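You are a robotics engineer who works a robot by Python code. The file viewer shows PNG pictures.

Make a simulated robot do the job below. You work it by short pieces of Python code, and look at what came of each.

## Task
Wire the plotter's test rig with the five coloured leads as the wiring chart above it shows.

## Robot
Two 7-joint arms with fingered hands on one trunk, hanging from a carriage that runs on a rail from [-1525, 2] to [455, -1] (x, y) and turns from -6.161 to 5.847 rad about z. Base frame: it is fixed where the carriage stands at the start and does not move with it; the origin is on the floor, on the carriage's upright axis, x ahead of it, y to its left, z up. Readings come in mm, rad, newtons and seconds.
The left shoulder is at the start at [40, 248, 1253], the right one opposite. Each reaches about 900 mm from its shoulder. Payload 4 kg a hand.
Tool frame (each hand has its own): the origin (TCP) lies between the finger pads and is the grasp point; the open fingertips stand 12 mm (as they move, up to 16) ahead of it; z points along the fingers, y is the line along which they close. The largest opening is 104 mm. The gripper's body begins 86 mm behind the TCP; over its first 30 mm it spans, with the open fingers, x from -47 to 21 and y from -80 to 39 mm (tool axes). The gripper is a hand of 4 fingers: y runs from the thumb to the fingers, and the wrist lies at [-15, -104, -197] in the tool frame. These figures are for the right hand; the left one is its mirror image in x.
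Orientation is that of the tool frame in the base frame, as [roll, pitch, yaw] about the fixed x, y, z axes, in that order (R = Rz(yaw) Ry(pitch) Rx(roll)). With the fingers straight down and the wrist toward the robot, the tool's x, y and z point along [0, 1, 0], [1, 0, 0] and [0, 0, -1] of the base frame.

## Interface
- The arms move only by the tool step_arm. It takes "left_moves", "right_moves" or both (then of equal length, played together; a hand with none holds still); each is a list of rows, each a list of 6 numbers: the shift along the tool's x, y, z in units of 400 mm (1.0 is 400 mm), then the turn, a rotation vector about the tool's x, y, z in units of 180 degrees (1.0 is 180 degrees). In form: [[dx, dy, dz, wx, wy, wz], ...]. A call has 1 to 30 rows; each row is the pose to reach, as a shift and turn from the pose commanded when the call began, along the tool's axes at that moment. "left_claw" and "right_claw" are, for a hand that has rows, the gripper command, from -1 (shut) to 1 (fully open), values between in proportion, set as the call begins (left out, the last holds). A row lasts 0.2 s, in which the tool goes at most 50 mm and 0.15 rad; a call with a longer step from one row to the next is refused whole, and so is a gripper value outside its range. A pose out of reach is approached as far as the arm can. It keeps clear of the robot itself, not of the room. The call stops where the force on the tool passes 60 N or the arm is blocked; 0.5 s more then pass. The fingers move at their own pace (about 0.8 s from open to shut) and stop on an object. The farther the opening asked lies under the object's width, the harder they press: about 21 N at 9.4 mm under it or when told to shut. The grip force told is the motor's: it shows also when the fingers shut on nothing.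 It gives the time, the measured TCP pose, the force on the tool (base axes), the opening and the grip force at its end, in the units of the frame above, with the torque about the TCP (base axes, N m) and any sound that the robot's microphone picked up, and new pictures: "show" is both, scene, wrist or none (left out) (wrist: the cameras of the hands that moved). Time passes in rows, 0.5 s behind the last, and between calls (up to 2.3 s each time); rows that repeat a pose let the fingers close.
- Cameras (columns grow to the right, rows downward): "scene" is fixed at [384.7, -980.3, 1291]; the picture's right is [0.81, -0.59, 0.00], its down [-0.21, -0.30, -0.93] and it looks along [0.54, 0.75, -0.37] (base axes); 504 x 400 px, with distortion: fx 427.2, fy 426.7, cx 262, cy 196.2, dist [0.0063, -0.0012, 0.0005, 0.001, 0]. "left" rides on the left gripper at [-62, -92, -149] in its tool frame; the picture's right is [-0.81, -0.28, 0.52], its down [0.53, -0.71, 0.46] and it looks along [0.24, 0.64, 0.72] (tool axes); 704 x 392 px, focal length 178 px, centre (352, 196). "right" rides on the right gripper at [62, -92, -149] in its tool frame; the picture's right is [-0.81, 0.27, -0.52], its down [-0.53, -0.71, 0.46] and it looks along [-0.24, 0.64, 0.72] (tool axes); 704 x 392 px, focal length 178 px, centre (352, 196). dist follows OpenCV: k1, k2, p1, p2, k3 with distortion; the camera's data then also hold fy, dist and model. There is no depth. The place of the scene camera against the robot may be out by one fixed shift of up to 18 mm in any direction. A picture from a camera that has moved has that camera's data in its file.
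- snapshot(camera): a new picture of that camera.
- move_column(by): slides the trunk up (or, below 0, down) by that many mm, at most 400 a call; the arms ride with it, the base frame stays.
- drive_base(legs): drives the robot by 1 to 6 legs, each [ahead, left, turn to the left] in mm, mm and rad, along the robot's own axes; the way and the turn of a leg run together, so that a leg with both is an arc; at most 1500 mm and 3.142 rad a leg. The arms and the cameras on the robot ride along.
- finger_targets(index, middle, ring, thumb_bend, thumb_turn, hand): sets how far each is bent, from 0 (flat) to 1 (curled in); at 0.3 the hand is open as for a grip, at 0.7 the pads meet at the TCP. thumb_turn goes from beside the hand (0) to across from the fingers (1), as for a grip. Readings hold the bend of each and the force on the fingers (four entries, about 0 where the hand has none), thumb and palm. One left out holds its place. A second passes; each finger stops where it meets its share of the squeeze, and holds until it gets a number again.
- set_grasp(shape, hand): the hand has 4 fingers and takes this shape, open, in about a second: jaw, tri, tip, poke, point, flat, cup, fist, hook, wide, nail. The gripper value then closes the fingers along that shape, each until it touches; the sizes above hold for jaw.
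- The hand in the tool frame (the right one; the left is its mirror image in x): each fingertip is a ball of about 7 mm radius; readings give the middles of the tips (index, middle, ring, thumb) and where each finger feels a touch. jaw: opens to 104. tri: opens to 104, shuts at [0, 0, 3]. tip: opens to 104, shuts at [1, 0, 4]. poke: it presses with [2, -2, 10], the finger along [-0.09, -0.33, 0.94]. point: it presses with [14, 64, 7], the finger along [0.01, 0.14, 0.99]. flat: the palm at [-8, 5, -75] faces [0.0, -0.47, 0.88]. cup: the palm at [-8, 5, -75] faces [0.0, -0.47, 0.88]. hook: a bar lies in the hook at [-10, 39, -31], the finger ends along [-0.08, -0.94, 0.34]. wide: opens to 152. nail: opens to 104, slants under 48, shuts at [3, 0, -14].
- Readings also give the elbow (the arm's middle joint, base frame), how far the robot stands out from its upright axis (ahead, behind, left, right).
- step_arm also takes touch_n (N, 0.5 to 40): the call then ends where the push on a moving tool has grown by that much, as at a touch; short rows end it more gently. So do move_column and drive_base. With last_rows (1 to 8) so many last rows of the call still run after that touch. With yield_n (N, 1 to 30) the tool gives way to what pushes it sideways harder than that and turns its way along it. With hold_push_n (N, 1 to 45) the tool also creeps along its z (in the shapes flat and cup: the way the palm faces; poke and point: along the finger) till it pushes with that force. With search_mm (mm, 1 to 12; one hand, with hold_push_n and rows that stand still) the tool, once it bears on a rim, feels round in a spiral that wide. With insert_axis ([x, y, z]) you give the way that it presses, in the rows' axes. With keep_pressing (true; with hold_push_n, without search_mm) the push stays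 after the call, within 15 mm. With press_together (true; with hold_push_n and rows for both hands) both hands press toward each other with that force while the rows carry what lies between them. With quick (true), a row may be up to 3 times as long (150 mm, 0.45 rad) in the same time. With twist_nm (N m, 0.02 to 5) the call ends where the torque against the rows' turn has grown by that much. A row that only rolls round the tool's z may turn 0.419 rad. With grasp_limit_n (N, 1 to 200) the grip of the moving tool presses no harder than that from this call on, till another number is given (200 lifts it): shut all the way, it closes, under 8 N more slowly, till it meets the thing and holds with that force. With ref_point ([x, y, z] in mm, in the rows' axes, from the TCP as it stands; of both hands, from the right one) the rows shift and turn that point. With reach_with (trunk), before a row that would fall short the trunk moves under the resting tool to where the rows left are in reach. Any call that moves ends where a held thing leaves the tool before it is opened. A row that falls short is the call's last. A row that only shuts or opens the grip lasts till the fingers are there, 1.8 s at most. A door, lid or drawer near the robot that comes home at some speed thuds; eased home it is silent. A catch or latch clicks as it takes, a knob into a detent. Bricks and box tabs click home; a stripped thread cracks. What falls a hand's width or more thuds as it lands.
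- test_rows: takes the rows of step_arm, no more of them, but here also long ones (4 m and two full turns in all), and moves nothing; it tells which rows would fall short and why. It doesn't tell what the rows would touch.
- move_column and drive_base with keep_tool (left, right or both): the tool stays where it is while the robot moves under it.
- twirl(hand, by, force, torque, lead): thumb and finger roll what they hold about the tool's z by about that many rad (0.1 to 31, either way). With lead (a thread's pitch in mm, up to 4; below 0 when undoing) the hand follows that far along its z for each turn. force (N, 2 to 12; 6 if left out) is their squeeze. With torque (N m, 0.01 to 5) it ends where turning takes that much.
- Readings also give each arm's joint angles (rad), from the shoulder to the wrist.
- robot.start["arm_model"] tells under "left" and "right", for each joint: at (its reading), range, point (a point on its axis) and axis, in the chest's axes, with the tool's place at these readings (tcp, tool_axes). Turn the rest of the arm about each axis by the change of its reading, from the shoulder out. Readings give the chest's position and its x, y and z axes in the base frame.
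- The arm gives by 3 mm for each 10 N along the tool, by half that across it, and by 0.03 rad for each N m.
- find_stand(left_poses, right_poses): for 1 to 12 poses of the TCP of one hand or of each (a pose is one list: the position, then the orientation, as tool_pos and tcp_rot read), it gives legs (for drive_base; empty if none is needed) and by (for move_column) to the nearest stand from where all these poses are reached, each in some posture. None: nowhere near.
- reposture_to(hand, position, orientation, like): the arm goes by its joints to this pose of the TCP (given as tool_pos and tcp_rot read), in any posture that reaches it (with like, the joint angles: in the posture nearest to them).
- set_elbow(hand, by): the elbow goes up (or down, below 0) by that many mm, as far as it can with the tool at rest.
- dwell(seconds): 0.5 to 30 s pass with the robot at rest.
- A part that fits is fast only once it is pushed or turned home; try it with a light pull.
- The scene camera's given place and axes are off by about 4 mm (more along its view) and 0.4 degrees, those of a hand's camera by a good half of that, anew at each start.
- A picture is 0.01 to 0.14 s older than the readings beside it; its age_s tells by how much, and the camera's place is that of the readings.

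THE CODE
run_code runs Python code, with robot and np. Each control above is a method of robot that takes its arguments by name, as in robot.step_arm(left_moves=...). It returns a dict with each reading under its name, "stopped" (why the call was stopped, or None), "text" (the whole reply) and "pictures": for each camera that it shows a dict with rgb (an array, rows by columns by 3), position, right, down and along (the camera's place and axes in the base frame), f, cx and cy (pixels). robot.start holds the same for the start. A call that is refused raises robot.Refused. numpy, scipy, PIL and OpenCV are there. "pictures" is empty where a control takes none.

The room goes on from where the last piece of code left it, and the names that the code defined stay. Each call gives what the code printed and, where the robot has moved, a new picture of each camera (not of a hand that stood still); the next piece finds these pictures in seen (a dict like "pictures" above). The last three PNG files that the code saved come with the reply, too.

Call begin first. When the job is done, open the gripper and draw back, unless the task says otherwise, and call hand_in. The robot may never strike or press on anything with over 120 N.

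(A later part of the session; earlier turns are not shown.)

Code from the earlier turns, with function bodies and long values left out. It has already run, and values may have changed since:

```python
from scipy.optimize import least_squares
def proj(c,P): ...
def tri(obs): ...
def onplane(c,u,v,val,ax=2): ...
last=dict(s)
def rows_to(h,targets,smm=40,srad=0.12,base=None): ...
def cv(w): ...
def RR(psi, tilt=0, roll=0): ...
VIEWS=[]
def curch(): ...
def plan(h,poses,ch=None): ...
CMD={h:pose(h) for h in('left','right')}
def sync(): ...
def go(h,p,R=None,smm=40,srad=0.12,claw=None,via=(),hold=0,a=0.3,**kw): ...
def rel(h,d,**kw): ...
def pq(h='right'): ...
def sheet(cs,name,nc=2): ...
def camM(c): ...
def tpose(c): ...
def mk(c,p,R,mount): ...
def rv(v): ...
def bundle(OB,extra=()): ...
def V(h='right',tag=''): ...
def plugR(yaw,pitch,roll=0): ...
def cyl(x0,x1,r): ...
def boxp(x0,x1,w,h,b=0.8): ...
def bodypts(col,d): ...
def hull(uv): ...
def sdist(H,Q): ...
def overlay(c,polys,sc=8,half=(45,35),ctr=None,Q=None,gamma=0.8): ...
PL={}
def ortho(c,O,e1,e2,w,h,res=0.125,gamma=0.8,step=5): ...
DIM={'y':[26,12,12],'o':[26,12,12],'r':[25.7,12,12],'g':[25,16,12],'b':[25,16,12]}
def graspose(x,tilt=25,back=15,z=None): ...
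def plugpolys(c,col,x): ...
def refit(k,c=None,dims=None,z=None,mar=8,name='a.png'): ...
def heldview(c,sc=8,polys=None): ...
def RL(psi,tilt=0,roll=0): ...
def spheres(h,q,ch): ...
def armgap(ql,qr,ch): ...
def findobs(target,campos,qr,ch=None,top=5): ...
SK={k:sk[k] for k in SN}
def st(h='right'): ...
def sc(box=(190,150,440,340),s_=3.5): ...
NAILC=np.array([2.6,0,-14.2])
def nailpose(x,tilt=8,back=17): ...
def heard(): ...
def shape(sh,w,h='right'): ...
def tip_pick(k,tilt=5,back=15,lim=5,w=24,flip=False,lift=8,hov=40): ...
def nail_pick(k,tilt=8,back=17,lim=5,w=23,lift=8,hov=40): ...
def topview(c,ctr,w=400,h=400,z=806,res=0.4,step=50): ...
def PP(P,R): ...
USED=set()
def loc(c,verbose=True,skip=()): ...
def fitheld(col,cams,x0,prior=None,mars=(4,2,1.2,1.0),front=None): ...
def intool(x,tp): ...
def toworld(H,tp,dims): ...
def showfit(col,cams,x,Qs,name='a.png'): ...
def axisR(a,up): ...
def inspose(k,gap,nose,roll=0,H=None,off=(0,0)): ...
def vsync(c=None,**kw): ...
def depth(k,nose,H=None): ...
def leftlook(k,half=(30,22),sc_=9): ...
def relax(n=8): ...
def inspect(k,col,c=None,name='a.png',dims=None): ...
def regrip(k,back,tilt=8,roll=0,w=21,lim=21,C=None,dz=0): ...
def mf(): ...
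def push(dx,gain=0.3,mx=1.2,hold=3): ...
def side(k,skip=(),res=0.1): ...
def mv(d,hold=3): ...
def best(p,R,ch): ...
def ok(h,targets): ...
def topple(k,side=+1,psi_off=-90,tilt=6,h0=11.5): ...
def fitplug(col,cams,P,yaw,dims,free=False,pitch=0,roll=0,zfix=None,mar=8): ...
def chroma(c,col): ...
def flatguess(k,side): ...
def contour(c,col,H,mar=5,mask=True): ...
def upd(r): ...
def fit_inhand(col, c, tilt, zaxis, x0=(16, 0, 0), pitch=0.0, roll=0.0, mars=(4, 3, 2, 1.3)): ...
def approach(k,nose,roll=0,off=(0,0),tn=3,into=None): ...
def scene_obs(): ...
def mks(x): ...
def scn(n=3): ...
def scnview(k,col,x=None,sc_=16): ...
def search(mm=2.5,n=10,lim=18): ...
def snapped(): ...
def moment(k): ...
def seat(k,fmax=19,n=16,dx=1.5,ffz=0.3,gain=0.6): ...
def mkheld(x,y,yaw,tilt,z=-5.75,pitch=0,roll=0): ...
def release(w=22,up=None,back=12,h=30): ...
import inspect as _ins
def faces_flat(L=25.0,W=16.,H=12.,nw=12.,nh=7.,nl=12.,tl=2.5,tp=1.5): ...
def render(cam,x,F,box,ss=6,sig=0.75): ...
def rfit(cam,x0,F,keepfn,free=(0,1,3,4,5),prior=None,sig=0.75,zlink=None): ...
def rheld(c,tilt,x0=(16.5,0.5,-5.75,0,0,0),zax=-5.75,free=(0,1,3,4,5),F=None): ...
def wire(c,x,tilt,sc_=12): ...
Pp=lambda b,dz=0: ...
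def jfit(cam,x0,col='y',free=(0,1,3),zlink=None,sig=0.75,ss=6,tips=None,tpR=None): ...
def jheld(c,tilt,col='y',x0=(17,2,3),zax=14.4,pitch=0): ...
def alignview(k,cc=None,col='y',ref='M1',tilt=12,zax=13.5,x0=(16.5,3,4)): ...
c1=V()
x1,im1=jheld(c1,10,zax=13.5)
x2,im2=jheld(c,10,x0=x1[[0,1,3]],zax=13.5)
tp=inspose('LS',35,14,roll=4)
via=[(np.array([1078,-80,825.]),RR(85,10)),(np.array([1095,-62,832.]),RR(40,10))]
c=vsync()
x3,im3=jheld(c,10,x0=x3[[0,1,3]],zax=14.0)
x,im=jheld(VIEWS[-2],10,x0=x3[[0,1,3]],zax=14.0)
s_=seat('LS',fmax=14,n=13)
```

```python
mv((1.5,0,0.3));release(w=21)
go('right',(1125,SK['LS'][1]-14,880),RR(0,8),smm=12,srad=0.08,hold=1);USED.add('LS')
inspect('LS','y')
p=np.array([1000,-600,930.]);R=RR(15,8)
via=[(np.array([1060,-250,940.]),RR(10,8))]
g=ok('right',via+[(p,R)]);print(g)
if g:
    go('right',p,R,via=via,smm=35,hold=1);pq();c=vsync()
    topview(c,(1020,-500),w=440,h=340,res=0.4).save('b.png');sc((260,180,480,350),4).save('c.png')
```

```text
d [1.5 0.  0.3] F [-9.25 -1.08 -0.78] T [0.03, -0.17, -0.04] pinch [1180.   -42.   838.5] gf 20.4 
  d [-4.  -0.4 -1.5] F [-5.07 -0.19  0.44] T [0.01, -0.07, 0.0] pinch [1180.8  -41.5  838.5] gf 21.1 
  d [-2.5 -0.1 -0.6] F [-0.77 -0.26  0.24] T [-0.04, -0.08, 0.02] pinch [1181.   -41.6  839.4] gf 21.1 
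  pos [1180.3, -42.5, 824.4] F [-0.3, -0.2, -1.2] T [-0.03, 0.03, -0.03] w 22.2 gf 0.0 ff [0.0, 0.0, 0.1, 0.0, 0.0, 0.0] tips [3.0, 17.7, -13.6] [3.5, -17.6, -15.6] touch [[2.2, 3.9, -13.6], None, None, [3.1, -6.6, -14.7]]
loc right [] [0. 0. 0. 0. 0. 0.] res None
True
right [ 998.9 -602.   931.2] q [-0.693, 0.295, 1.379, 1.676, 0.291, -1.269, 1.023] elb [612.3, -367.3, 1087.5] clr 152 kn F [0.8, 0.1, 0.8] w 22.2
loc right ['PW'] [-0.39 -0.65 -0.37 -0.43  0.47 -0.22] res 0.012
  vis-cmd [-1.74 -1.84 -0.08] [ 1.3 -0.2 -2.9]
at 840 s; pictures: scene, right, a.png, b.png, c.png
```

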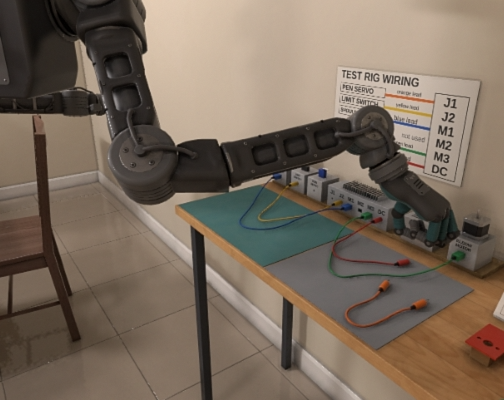

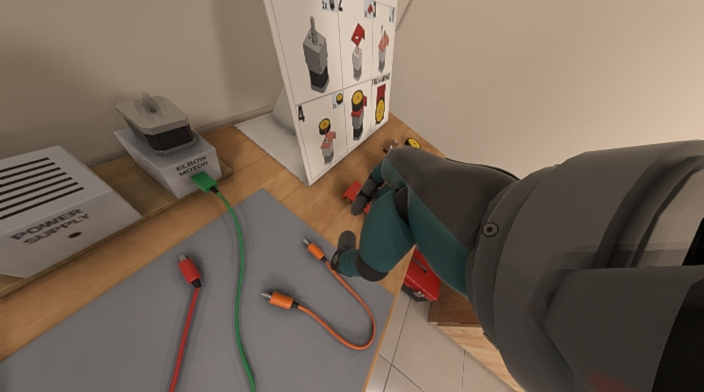

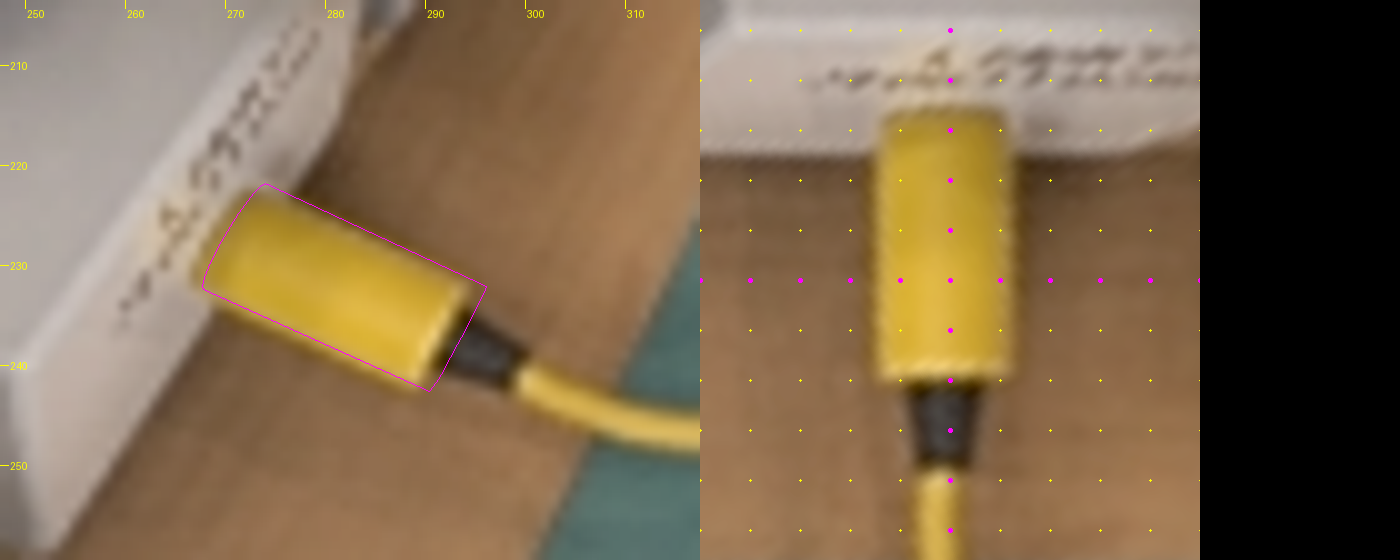

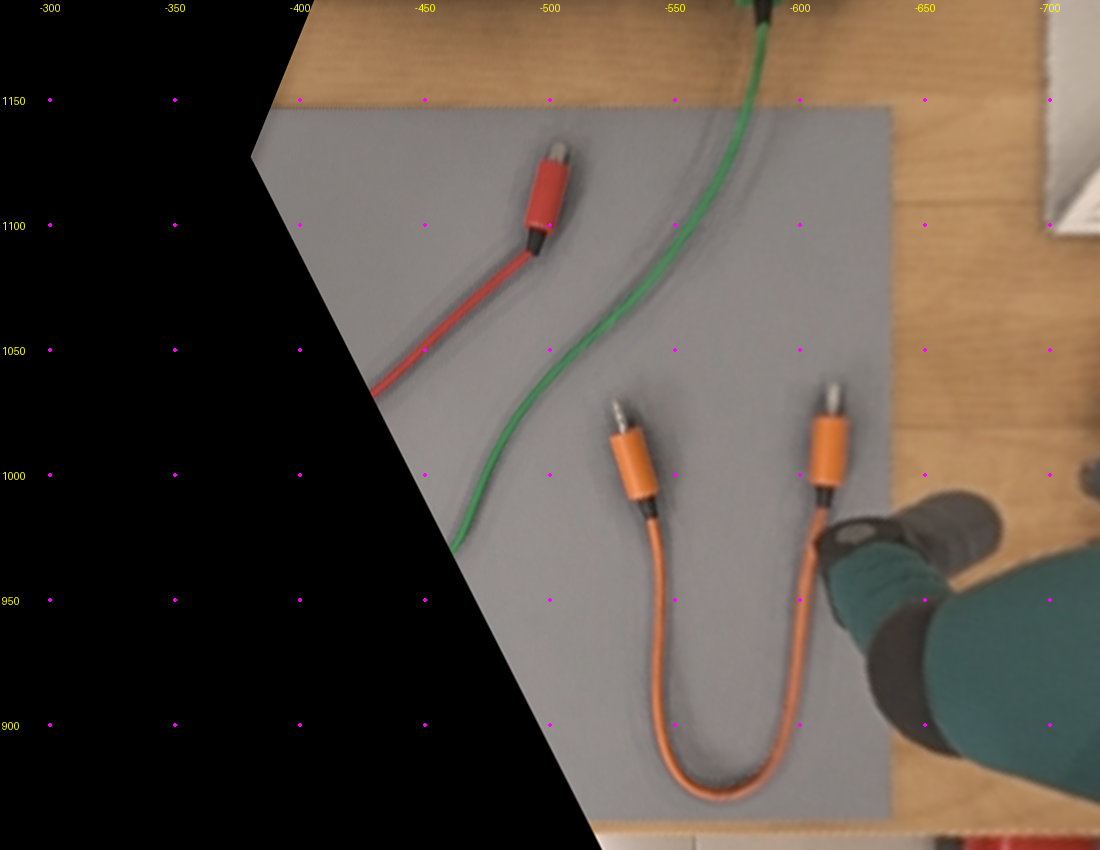

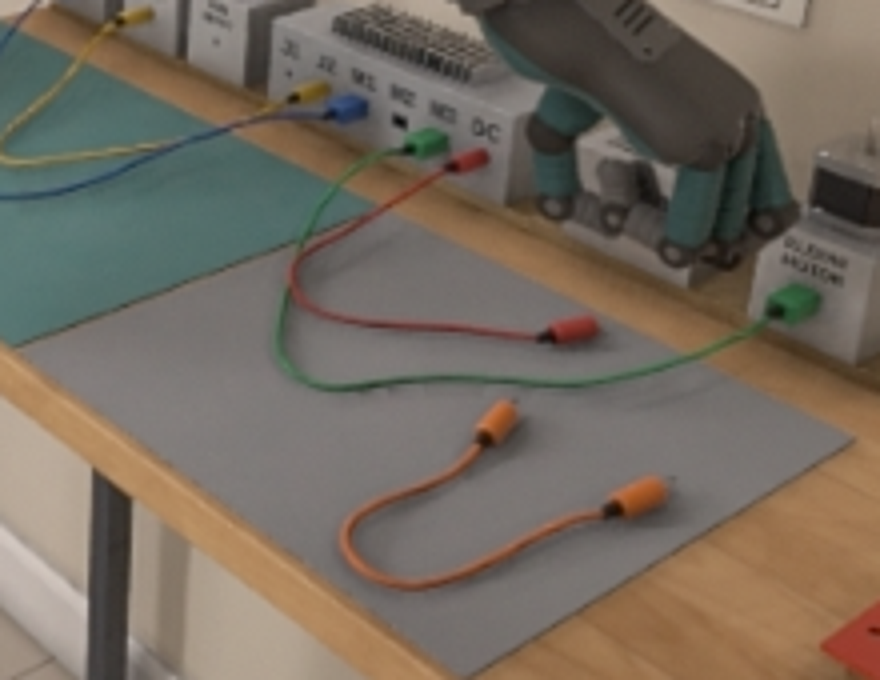

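```python
PL['o1'][:4]=[1017,-529,808.7,15]
refit('o1',c,z=808.7,name=None);refit('o2',c,z=808.7,name=None)
PL['rB']=np.r_[1124,-501,808.7,-15,0,0,DIM['r']];refit('rB',c,z=808.7,name=None)
p,R=nailpose(PL['o1'],12,17)
HANG=[PP((990,-545,870),RR(15,25)),PP((965,-565,980),RR(15,55)),PP((965,-580,1100),RR(15,72)),PP((985,-585,1195),RR(15,78))]
CARRY=[PP((1020,-350,1200),RR(15,78)),PP((1085,-128,1195),RR(15,78))]
LAY=[PP((1085,-128,1165),RR(15,78)),PP((1035,-135,1110),RR(15,75)),PP((1010,-150,1000),RR(10,60)),PP((1040,-175,900),RR(5,35)),PP((1100,-180,835),RR(0,12))]
print(ok('right',[(p+[0,0,40],R),(p,R)]))
plan('right',[(p,R)]+HANG+CARRY+LAY)
print(last['chest_position'] if 'chest_position' in last else [k for k in last if 'chest' in k or 'trunk' in k])
```

```text
o1 [1016.9 -529.6  808.7   17.8    0.     0.    26.3   12.6   12.6] 0.57 moved [-0.1 -0.6  0.   2.8]
o2 [1022.6 -611.4  808.7   -4.4    0.     0.    26.3   12.6   12.6] 0.53 moved [ 1.1  0.6 -0.7 -2.7]
rB [1122.6 -501.9  808.7  -14.1    0.     0.    26.    11.8   11.8] 0.29 moved [-1.4 -0.9  0.   0.9]
True
   [1001.114 -534.645  797.07 ] [-0.38  0.09  1.33  1.57  0.04 -0.97  0.92] 0.0 elb [ 618. -266. 1020.] wr [ 916. -452.  987.] 17 kn
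   [ 993.521 -544.057  856.032] [-0.4   0.    1.46  1.73  0.24 -0.93  0.89] 0.001 elb [ 591. -256. 1021.] wr [ 873. -468. 1029.] 69 kn
   [ 974.795 -562.375  969.725] [-0.44 -0.11  1.69  1.85  0.89 -0.75  0.69] 0.0 elb [ 553. -242. 1027.] wr [ 783. -506. 1071.] 156 kn
   [ 977.269 -576.713 1093.139] [-0.41 -0.05  1.87  1.94  1.13 -0.82  0.73] 0.001 elb [ 570. -254. 1025.] wr [ 764. -526. 1140.] 261 kn
   [ 997.894 -581.545 1189.504] [-0.42  0.1   1.93  2.    1.07 -0.92  0.94] 0.0 elb [ 602. -289. 1033.] wr [ 781. -531. 1216.] 259 elb
   [1032.894 -346.545 1194.504] [-0.2  -0.28  1.47  2.46  0.39 -0.91  1.33] 0.3 elb [ 572. -148. 1006.] wr [ 830. -317. 1176.] 266 elb
   [1097.894 -124.545 1189.504] [-0.25 -0.    0.45  2.46 -0.77 -1.19  2.08] 0.167 elb [ 627. -193. 1000.] wr [ 897.  -71. 1191.] 219 elb
   [1097.894 -124.545 1159.504] [-0.32 -0.03  0.44  2.46 -0.82 -1.12  2.18] 0.077 elb [ 607. -202. 1003.] wr [ 888.  -73. 1174.] 231 kn
   [1047.599 -131.624 1103.813] [-0.58 -0.09  0.34  2.46 -0.95 -1.07  2.38] 0.156 elb [ 535. -240. 1033.] wr [ 839.  -81. 1114.] 244 fl
   [1020.83  -148.09   990.648] [-0.63 -0.12  0.29  2.39 -0.95 -1.18  2.4 ] 0.001 elb [ 517. -242. 1042.] wr [ 827.  -76. 1076.] 172 kn
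   [1045.992 -174.476  886.877] [-0.39 -0.05  0.44  2.12 -0.68 -1.43  2.07] 0.0 elb [ 586. -212. 1009.] wr [ 912.  -81. 1040.] 92 kn
   [1100.409 -180.     820.57 ] [ 0.02  0.04  0.6   1.66 -0.65 -1.62  1.78] 0.0 elb [ 699. -143.  998.] wr [1045.  -76. 1010.] 41 kn
['trunk travel left (down, up)', 'chest position', 'chest axes']
at 840 s; pictures: scene
```

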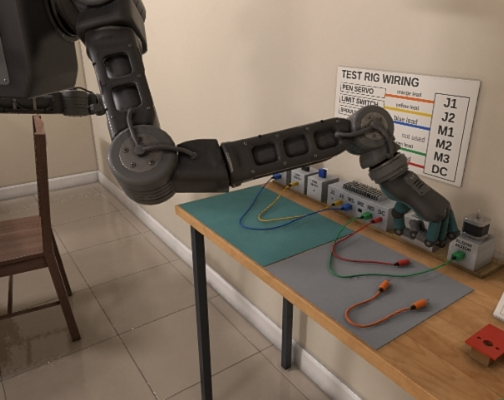

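```python
print(last['trunk travel left (down, up)'],last['chest position'])
Ps=[PP((990,-545,860),RR(15,30)),PP((975,-570,910),RR(15,60)),PP((1030,-350,910),RR(15,60)),PP((1085,-128,910),RR(15,60)),PP((1035,-135,910),RR(15,60)),PP((1015,-150,910),RR(10,55)),PP((1040,-175,900),RR(5,35)),PP((1100,-180,835),RR(0,12))]
plan('right',[(p,R)]+Ps);print(ok('right',[(p,R)]+Ps))
go('right',p+[0,0,22],R,via=[(p+[0,0,60],R)],smm=25,srad=0.13,claw=cv(23),hold=1);pq()
c=V();x,im=jfit(c,PL['o1'],col='o');x,im=jfit(c,x,col='o');print(x.round(1));im.save('a.png')
```

```text
[-443.0, 320.0] [450.7, -0.3, 1320.6]
   [1001.114 -534.645  797.07 ] [-0.38  0.09  1.33  1.57  0.04 -0.97  0.92] 0.0 elb [ 618. -266. 1020.] wr [ 916. -452.  987.] 17 kn
   [ 994.683 -543.745  846.402] [-0.39 -0.03  1.48  1.69  0.32 -0.82  0.86] 0.001 elb [ 587. -248. 1019.] wr [ 860. -472. 1010.] 56 kn
   [ 985.623 -567.154  900.648] [-0.5  -0.09  1.54  1.61  1.2  -0.47  0.46] 0.0 elb [ 547. -258. 1035.] wr [ 786. -512.  986.] 82 kn
   [1040.623 -347.154  900.648] [-0.42 -0.35  1.11  2.03 -0.04 -0.39  1.53] 0.0 elb [ 514. -168. 1028.] wr [ 841. -292.  986.] 82 kn
   [1095.623 -125.154  900.648] [-0.34 -0.23  0.48  2.   -1.   -0.82  2.36] 0.001 elb [ 557. -163. 1011.] wr [896. -70. 986.] 82 kn
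   [1045.623 -132.154  900.648] [-0.54 -0.18  0.35  2.1  -1.04 -0.91  2.51] 0.0 elb [ 523. -213. 1030.] wr [846. -77. 986.] 82 kn
   [1024.987 -148.239  899.725] [-0.58 -0.15  0.32  2.15 -0.98 -1.08  2.48] 0.0 elb [ 522. -225. 1034.] wr [ 839.  -75. 1001.] 86 kn
   [1045.992 -174.476  886.877] [-0.39 -0.05  0.44  2.12 -0.68 -1.43  2.07] 0.0 elb [ 585. -211. 1009.] wr [ 912.  -81. 1040.] 92 kn
   [1100.409 -180.     820.57 ] [ 0.02  0.04  0.6   1.66 -0.65 -1.62  1.78] 0.0 elb [ 699. -143.  998.] wr [1045.  -76. 1010.] 41 kn
right hand would fall short: row 17, 18, 19 (row 17: joint 2, 3 at its end (1 is at the shoulder); short by 26.0 mm and 0.0 rad; another posture of the arm reaches the last pose; with reach_with the robot looks for a place from which the rows are in reach)
False
right [1000.4 -534.2  817.8] q [-0.565, 0.136, 1.203, 1.628, 0.127, -1.007, 1.1] elb [595.9, -309.4, 1046.6] clr 38 kn F [0.6, 0.1, -0.7] w 23.5
[1016.5 -530.4  808.7   18.7    0.     0.    26.3   12.6   12.6]
at 841 s; pictures: scene, right, a.png
```

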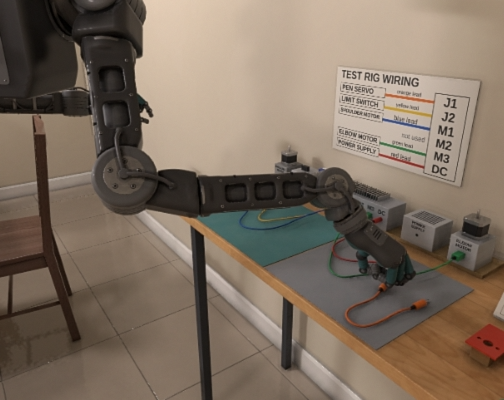

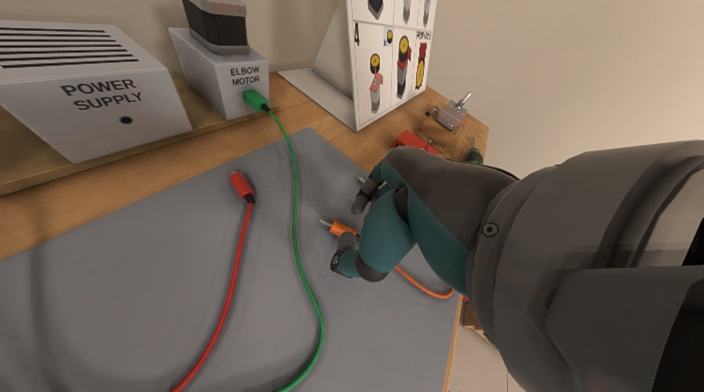

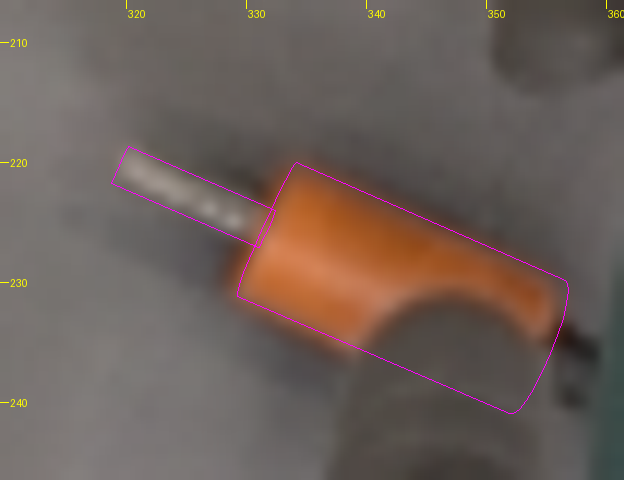

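```python
PL['o1']=x
for psi,tl in ((30,60),(40,60),(30,45),(45,50)):
    Ps=[PP((990,-545,860),RR(20,30)),PP((975,-570,910),RR(psi,tl)),PP((1045,-350,910),RR(psi,tl)),PP((1085,-128,910),RR(psi,tl)),PP((1035,-135,910),RR(psi,tl)),PP((1020,-150,910),RR(psi*0.6,tl*0.8)),PP((1050,-175,890),RR(8,28)),PP((1100,-180,835),RR(0,12))]
    print(psi,tl,len(rows_to('right',Ps,60,0.2,base=CMD['right'])),ok('right',Ps))
```

```text
30 60 20 True
40 60 22 True
30 45 19 True
45 50 20 True
at 841 s; pictures: scene
```

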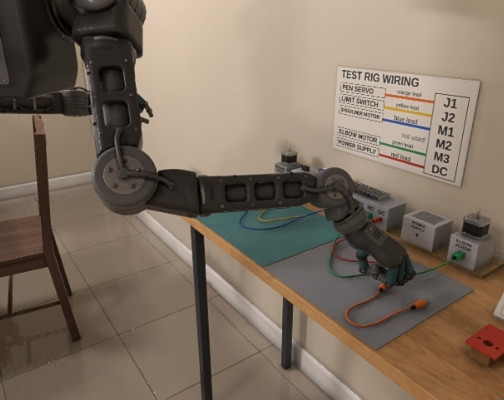

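```python
c0=nail_pick('o1',tilt=12,back=17,lim=5,w=23,lift=0,hov=10)
c1=V();x1,im1=jheld(c1,12,'o',zax=14);print('z axis',808.65-c1['tp'][0][2])
upd(robot.step_arm(right_moves=[[0]*6]*3,right_claw=-1,grasp_limit_n=11));st()
rel('right',(0,0,14),smm=3.5);st()
go('right',*PP((980,-575,930),RR(35,60)),via=[PP((995,-545,860),RR(22,28))],smm=12,srad=0.08,hold=1);st();heard()
c2=V()
upd(robot.move_column(by=140));sync();st();heard()
c3=V();sheet([im1]+[overlay(v_,[],ctr=(342,222),sc=12,half=(26,20)) for v_ in (c2,c3)],'a.png',nc=3)
```

```text
right [1002.3 -535.   802.7] q [-0.555, 0.14, 1.194, 1.58, 0.122, -0.956, 1.091] elb [595.5, -310.0, 1047.3] clr 23 kn F [-0.3, -0.2, 0.6] w 23.5
STOP stopped in row 7 (right hand): the force on the tool changed by as much as was asked; the commanded pose now lies on the row's line, as far along as the tool got
  pos [1002.3, -535.2, 795.0] F [-0.4, 0.5, 0.6] T [0.05, 0.0, -0.02] w 23.8 gf 0.1 ff [0.0, 0.1, 0.0, 0.0, 0.5, 0.1] tips [2.9, 19.0, -13.5] [2.7, -19.4, -15.1] touch [None, None, None, [-1.6, -20.9, -8.4]]
  pos [1002.6, -535.4, 794.7] F [0.9, 0.1, 3.0] T [-0.03, 0.01, 0.0] w 7.7 gf 4.9 ff [7.0, 0.0, 0.0, 0.0, 5.0, 0.1] tips [3.5, 10.3, -14.1] [3.2, -13.1, -16.1] touch [[1.8, 7.0, -12.5], None, None, [2.0, -6.5, -14.0]]
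  jheld [15.7  2.  14.   0.3  0.   0. ] y at pinch 1.9 tip y 2.0 mid 1.4
z axis 13.645035348776219
  pos [1001.8, -535.7, 794.5] F [-0.7, -0.2, 3.4] T [-0.03, 0.02, -0.04] w 6.9 gf 10.8 ff [11.5, 0.0, 0.1, 0.1, 10.2, 0.1] tips [5.2, 9.3, -13.5] [3.2, -13.1, -16.1] touch [[3.8, 4.9, -13.7], None, None, [3.0, -7.6, -13.7]]
  pos [1002.1, -535.4, 806.6] F [0.7, 0.2, -0.3] T [-0.01, -0.03, 0.01] w 5.7 gf 10.8 ff [9.3, 0.1, 0.1, 0.0, 9.2, 0.0] tips [5.2, 9.3, -13.5] [3.2, -12.7, -15.5] touch [[4.4, 4.1, -13.4], None, None, [3.0, -8.2, -13.8]]
  pos [988.4, -567.3, 920.5] F [0.8, -0.5, -0.4] T [0.01, -0.01, 0.0] w 5.4 gf 10.8 ff [9.6, 0.0, 0.0, 0.1, 9.5, 0.1] tips [5.2, 9.3, -13.5] [3.2, -12.7, -15.5] touch [[3.7, 3.6, -13.1], None, None, [2.3, -7.0, -13.8]]
  pos [988.3, -567.9, 1059.2] F [0.1, 0.5, -0.4] T [0.01, -0.02, 0.01] w 5.9 gf 10.8 ff [9.1, 0.1, 0.1, 0.0, 9.0, 0.0] tips [5.2, 9.3, -13.5] [5.0, -12.3, -15.2] touch [[4.9, 4.4, -12.8], None, None, [5.0, -8.3, -14.2]]
at 855 s; pictures: scene, right, left, a.png
```

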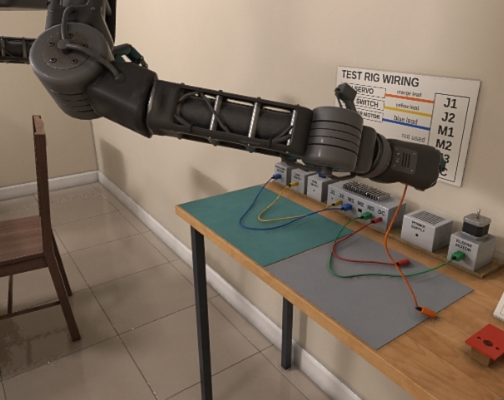

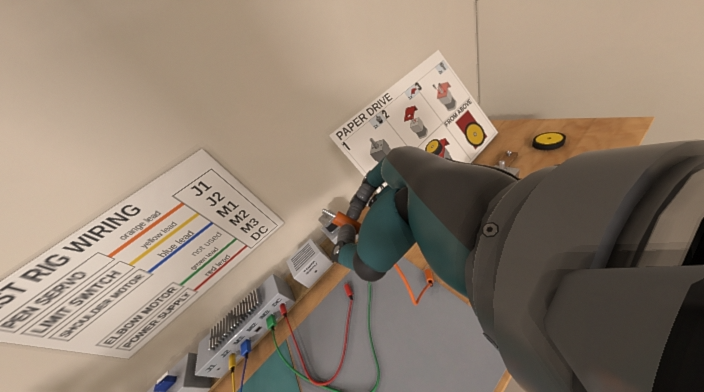

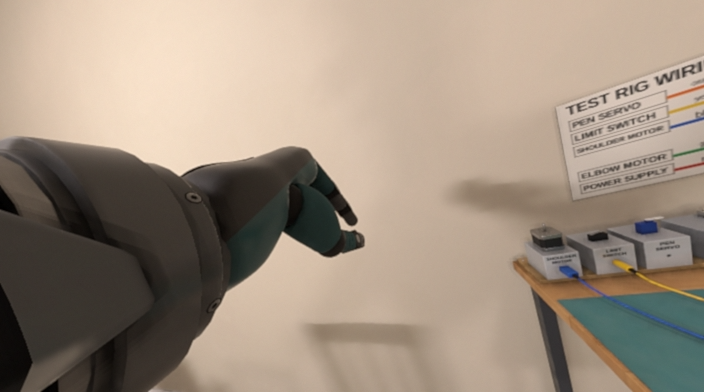

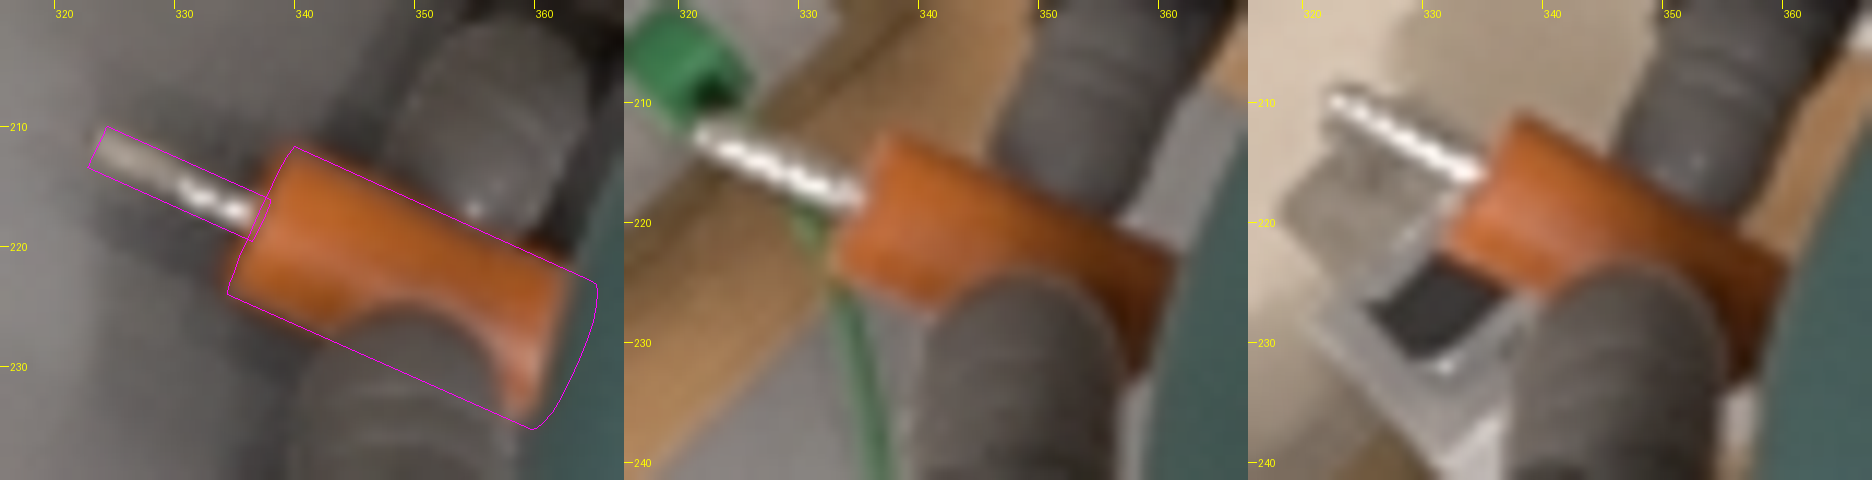

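```python
upd(robot.move_column(by=60));sync();upd(robot.move_column(by=70));sync();st();heard()
upd(robot.dwell(seconds=1.0));st()
sc((300,60,500,350),3).save('a.png');heldview(V()).save('b.png')
```

```text
pos [988.6, -567.5, 1189.1] F [0.2, -0.4, 0.6] T [0.02, 0.0, 0.02] w 5.9 gf 10.5 ff [9.2, 0.0, 0.0, 0.0, 9.2, 0.1] tips [5.2, 9.3, -13.5] [5.0, -12.3, -15.2] touch [[5.0, 3.7, -13.4], None, None, [4.4, -8.4, -13.6]]
  pos [988.5, -567.4, 1189.3] F [-0.2, -0.9, -0.6] T [0.01, 0.0, 0.02] w 5.9 gf 10.9 ff [9.3, 0.1, 0.0, 0.0, 9.1, 0.1] tips [5.2, 9.3, -13.5] [5.0, -12.3, -15.2] touch [[5.1, 4.3, -13.3], None, None, [4.1, -8.0, -14.3]]
at 860 s; pictures: scene, right, left, a.png, b.png
```

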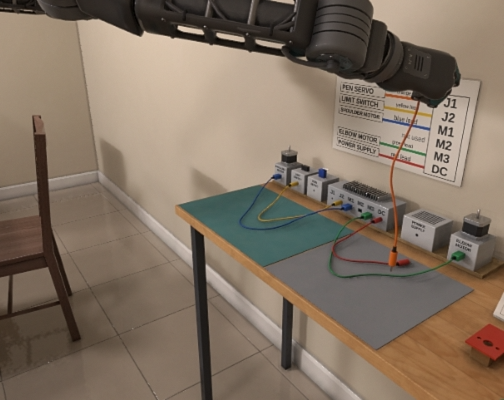

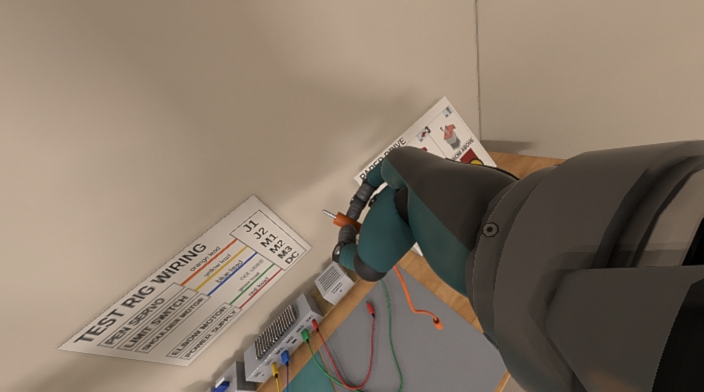

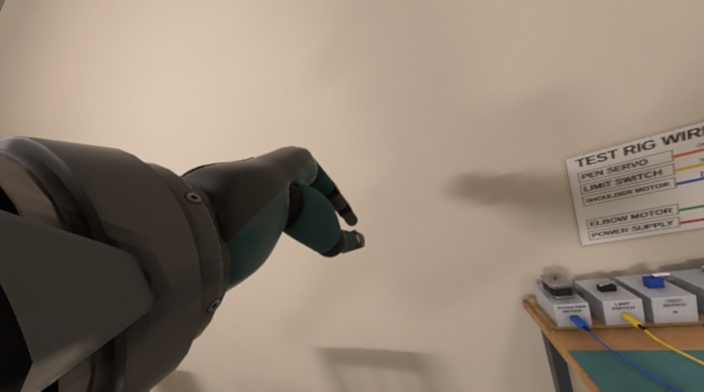

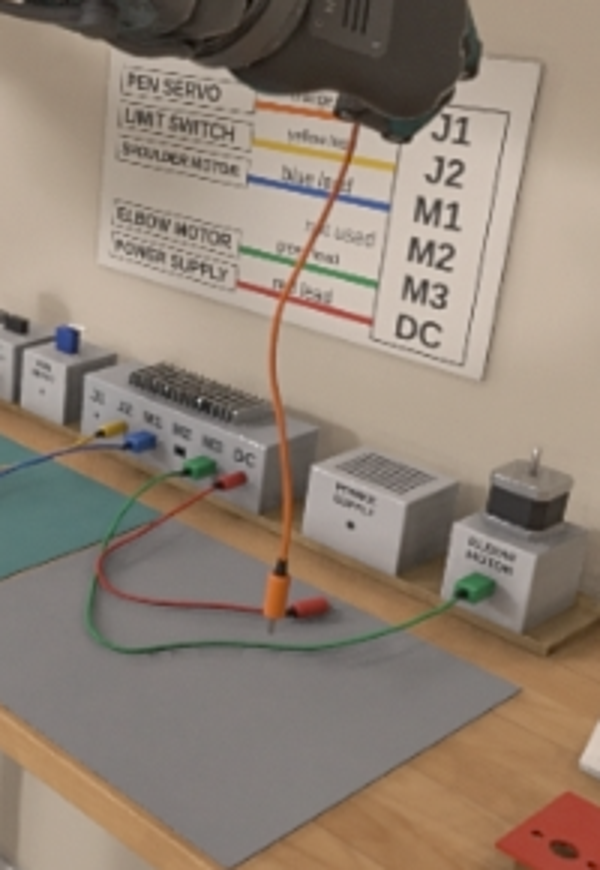

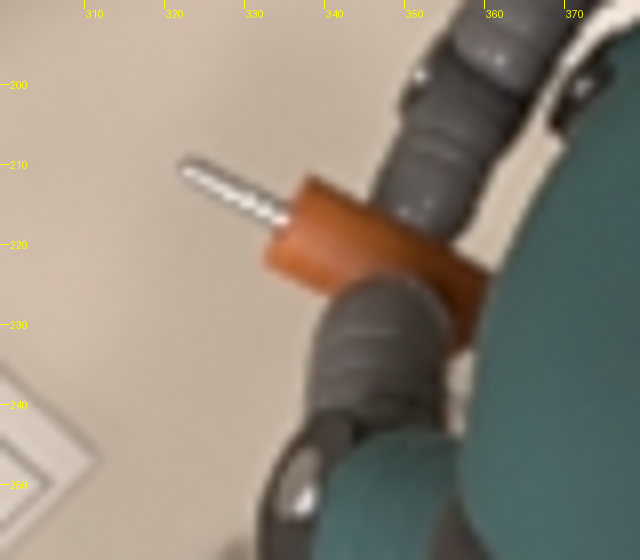

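```python
c=V();s=scn()
def ray(c,uv):
    a=onplane(c,uv,0.) if False else None
    from scipy.optimize import least_squares as ls
B=least_squares(lambda P:np.r_[proj(s,P)-[391.8,257.5],proj(c,P)-[439.5,325.5]],[960,-590,880.]);print(B.x.round(1),B.fun.round(1))
P0=CMD['right'][0]+CMD['right'][1]@NAILC;OFFB=B.x-P0;print(P0.round(1),OFFB.round(1))
```

```text
[ 945.6 -583.4  915.1] [-0.4  0.   0.  -0.3]
[ 979.6 -573.8 1198.5] [ -34.1   -9.6 -283.4]
at 860 s; pictures: none, as the robot has not moved
```

```python
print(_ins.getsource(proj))
def ray(c,u,v):
    o=np.array(c['position'],float);r_,d_,a_=[np.array(c[k],float) for k in ('right','down','along')]
    x=np.array([(u-c['cx'])/c['f'],(v-c['cy'])/c['f']])
    for _ in range(4):
        d=a_+r_*x[0]+d_*x[1];x=x+(np.array([u,v])-np.array(proj(c,o+d*300)).ravel())/c['f']
    d=a_+r_*x[0]+d_*x[1];return o,d/np.linalg.norm(d)
print(tri([(s,391.8,257.5),(c,439.5,325.5)]));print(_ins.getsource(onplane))
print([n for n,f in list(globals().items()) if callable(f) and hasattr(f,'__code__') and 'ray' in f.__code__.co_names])
```

```text
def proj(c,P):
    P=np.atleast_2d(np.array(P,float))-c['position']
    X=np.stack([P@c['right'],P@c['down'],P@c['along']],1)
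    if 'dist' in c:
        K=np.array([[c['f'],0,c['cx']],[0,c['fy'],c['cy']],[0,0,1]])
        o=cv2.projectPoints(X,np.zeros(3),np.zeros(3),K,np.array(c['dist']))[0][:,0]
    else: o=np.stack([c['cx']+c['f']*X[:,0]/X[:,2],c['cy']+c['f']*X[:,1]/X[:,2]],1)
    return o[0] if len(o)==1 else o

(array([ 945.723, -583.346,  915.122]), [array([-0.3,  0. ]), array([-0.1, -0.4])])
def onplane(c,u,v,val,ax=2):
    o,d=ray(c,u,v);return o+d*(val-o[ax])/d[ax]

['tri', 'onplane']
at 860 s; pictures: none, as the robot has not moved
```

```python
Rh=RR(35,60)
path=[PP((1060,-350,1198),Rh),PP((1126,-118,1198),Rh)]
assert ok('right',path)
go('right',*path[0],smm=14,a=0);go('right',*path[1],smm=14,hold=3,a=0);st();heard()
upd(robot.move_column(by=-65));sync();upd(robot.dwell(seconds=1.0));st();pq()
c=V();s=scn();P0=CMD['right'][0]+CMD['right'][1]@NAILC
sheet([overlay(s,[],ctr=proj(s,P0+OFFB),sc=8,half=(45,35)),overlay(c,[],ctr=proj(c,P0+OFFB),sc=8,half=(45,35))],'a.png');print(proj(s,P0+OFFB),proj(c,P0+OFFB))
```

```text
pos [1135.8, -111.5, 1188.8] F [0.2, -0.4, -1.1] T [0.0, 0.01, 0.04] w 5.3 gf 11.2 ff [9.4, 0.0, 0.0, 0.0, 9.5, 0.0] tips [5.2, 9.3, -13.5] [3.1, -13.3, -15.9] touch [[4.6, 3.9, -14.0], None, None, [3.8, -6.4, -13.5]]
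  pos [1136.9, -113.4, 1123.3] F [-0.4, -0.4, -0.5] T [0.01, 0.0, -0.01] w 5.3 gf 11.0 ff [9.3, 0.0, 0.0, 0.0, 9.3, 0.0] tips [5.2, 9.3, -13.5] [3.1, -13.3, -15.9] touch [[5.1, 3.9, -13.4], None, None, [3.7, -6.4, -14.2]]
right [1136.9 -113.4 1123.3] q [-0.496, 0.154, 0.433, 1.993, -0.567, -0.703, 2.25] elb [611.2, -280.5, 1232.2] clr 177 kn F [-0.4, -0.4, -0.5] w 5.3
[288.222 194.521] [441.561 327.231]
at 872 s; pictures: scene, right, left, a.png
```

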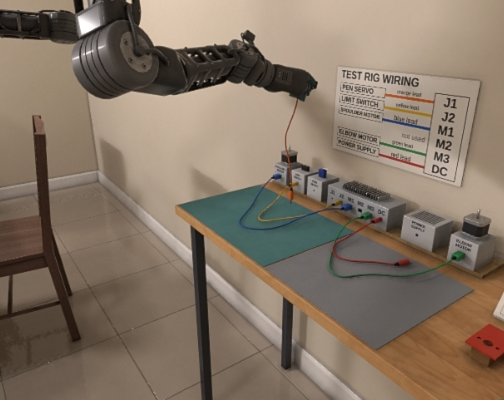

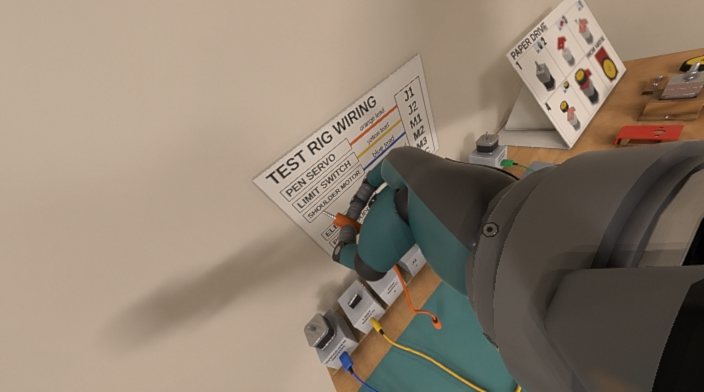

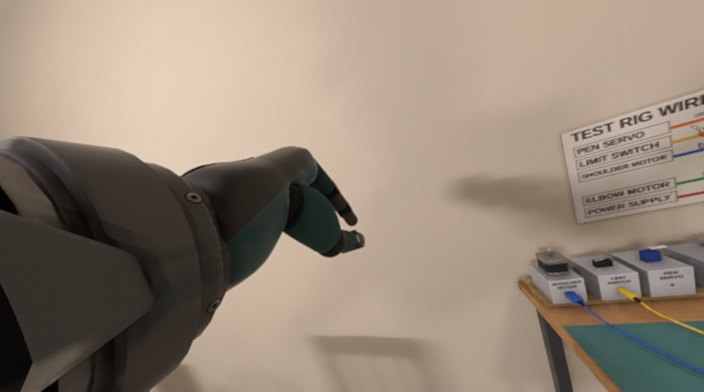

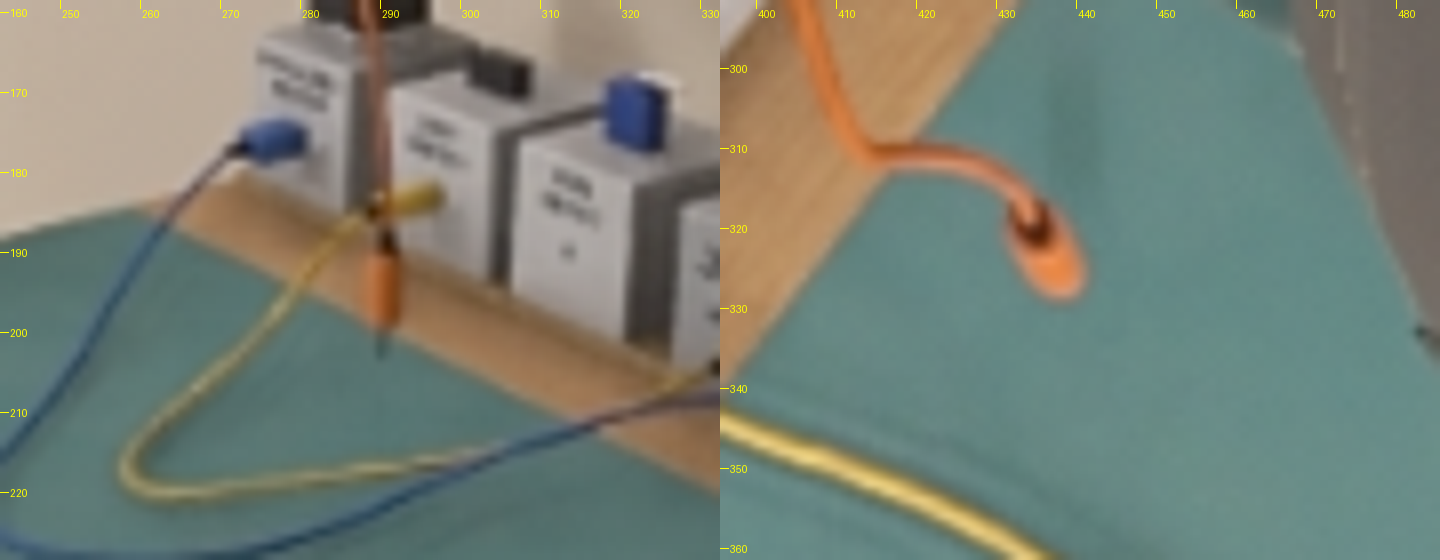

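```python
path=[PP((1118,-118,1111),Rh),PP((1075,-122,1085),Rh),PP((1045,-128,1055),Rh)]
assert ok('right',path)
go('right',*path[-1],via=path[:-1],smm=6,hold=2,a=0);st();heard()
sc((190,80,380,280),4).save('a.png')
```

```text
pos [1054.6, -122.8, 1045.8] F [0.5, -0.2, 0.6] T [0.01, -0.03, 0.0] w 5.3 gf 10.6 ff [9.2, 0.0, 0.2, 0.1, 9.4, 0.1] tips [5.2, 9.3, -13.5] [3.1, -13.3, -15.9] touch [[4.9, 4.7, -13.4], None, None, [3.7, -6.4, -14.5]]
at 876 s; pictures: scene, right, a.png
```

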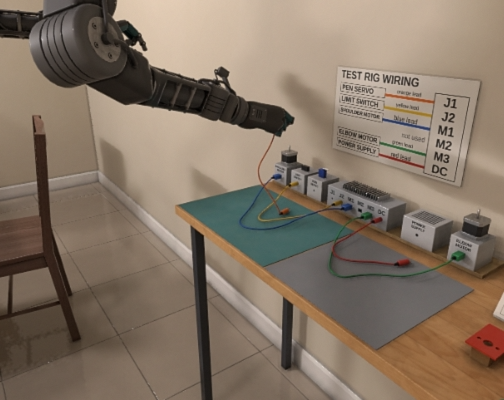

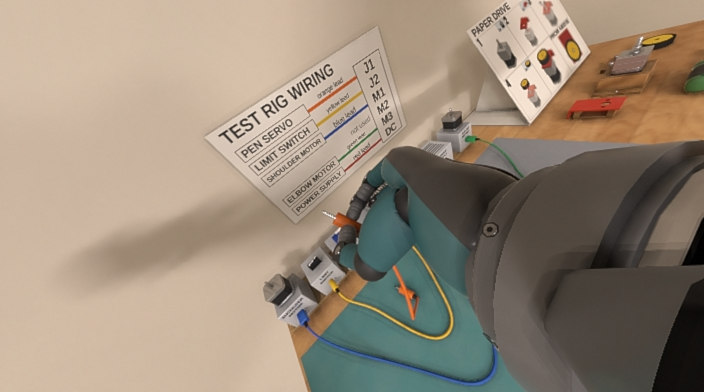

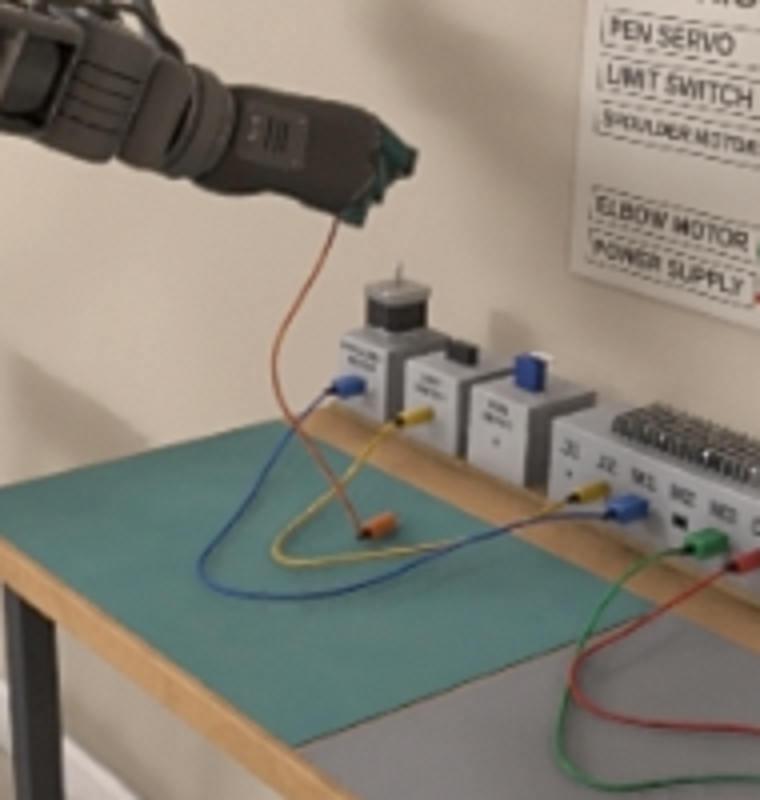

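```python
go('right',*PP((1030,-150,1040),RR(22,52)),smm=8,srad=0.05,a=0)
upd(robot.move_column(by=-100));sync();st()
upd(robot.move_column(by=-105,keep_tool='right'));sync();st();pq()
xn=PL['o1'].copy();xn[:2]=[1130,-180];xn[3]=0
p,R=nailpose(xn,12,17)
path=[PP((1040,-180,900),RR(8,32)),PP((1085,-185,850),RR(0,16)),(p+[0,0,22],R)]
assert ok('right',path+[(p,R)])
go('right',*path[-1],via=path[:-1],smm=8,srad=0.05,hold=2);st();heard();pq()
c=vsync();x2,im2=jheld(c,12,'o',zax=14);im2.save('b.png');sc().save('a.png')
```

```text
pos [1038.6, -146.7, 929.7] F [0.3, 0.9, 0.0] T [-0.01, 0.01, -0.02] w 5.5 gf 11.3 ff [9.2, 0.0, 0.1, 0.0, 9.6, 0.0] tips [4.3, 9.1, -13.7] [4.3, -13.0, -15.6] touch [[3.3, 5.4, -11.8], None, None, [3.0, -6.3, -12.7]]
  pos [1038.5, -146.6, 929.7] F [0.1, 0.9, 0.2] T [-0.02, 0.02, -0.04] w 5.7 gf 11.3 ff [9.4, 0.0, 0.0, 0.0, 9.7, 0.0] tips [4.3, 9.1, -13.7] [2.9, -12.3, -15.8] touch [[3.7, 5.3, -12.0], None, None, [3.5, -7.0, -13.6]]
right [1038.5 -146.6  929.7] q [-0.719, 0.136, 0.309, 2.265, -0.677, -1.115, 2.396] elb [561.9, -317.6, 1063.2] clr 119 kn F [0.1, 0.9, 0.2] w 5.7
  pos [1112.1, -180.6, 819.0] F [0.2, -0.5, -0.7] T [-0.03, -0.01, -0.02] w 5.7 gf 11.6 ff [8.6, 0.0, 0.1, 0.1, 8.9, 0.0] tips [5.1, 9.2, -13.9] [4.4, -12.0, -15.6] touch [[4.5, 4.0, -11.9], None, None, [4.6, -7.4, -13.5]]
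right [1112.1 -180.6  819. ] q [-0.082, 0.309, 0.377, 1.606, -0.354, -1.74, 2.004] elb [736.4, -222.7, 1014.9] clr 39 kn F [0.2, -0.5, -0.7] w 5.7
loc right ['PS', 'J1'] [ 0.28 -0.75 -0.3   0.43  0.13 -1.03] res 0.06
  vis-cmd [-0.94 -1.08 -0.62] [ 0.7  1.9 -2.8]
  jheld [17.6  2.7 14.  -0.1  0.   0. ] y at pinch 2.8 tip y 2.7 mid 1.4
at 889 s; pictures: scene, right, left, b.png, a.png
```

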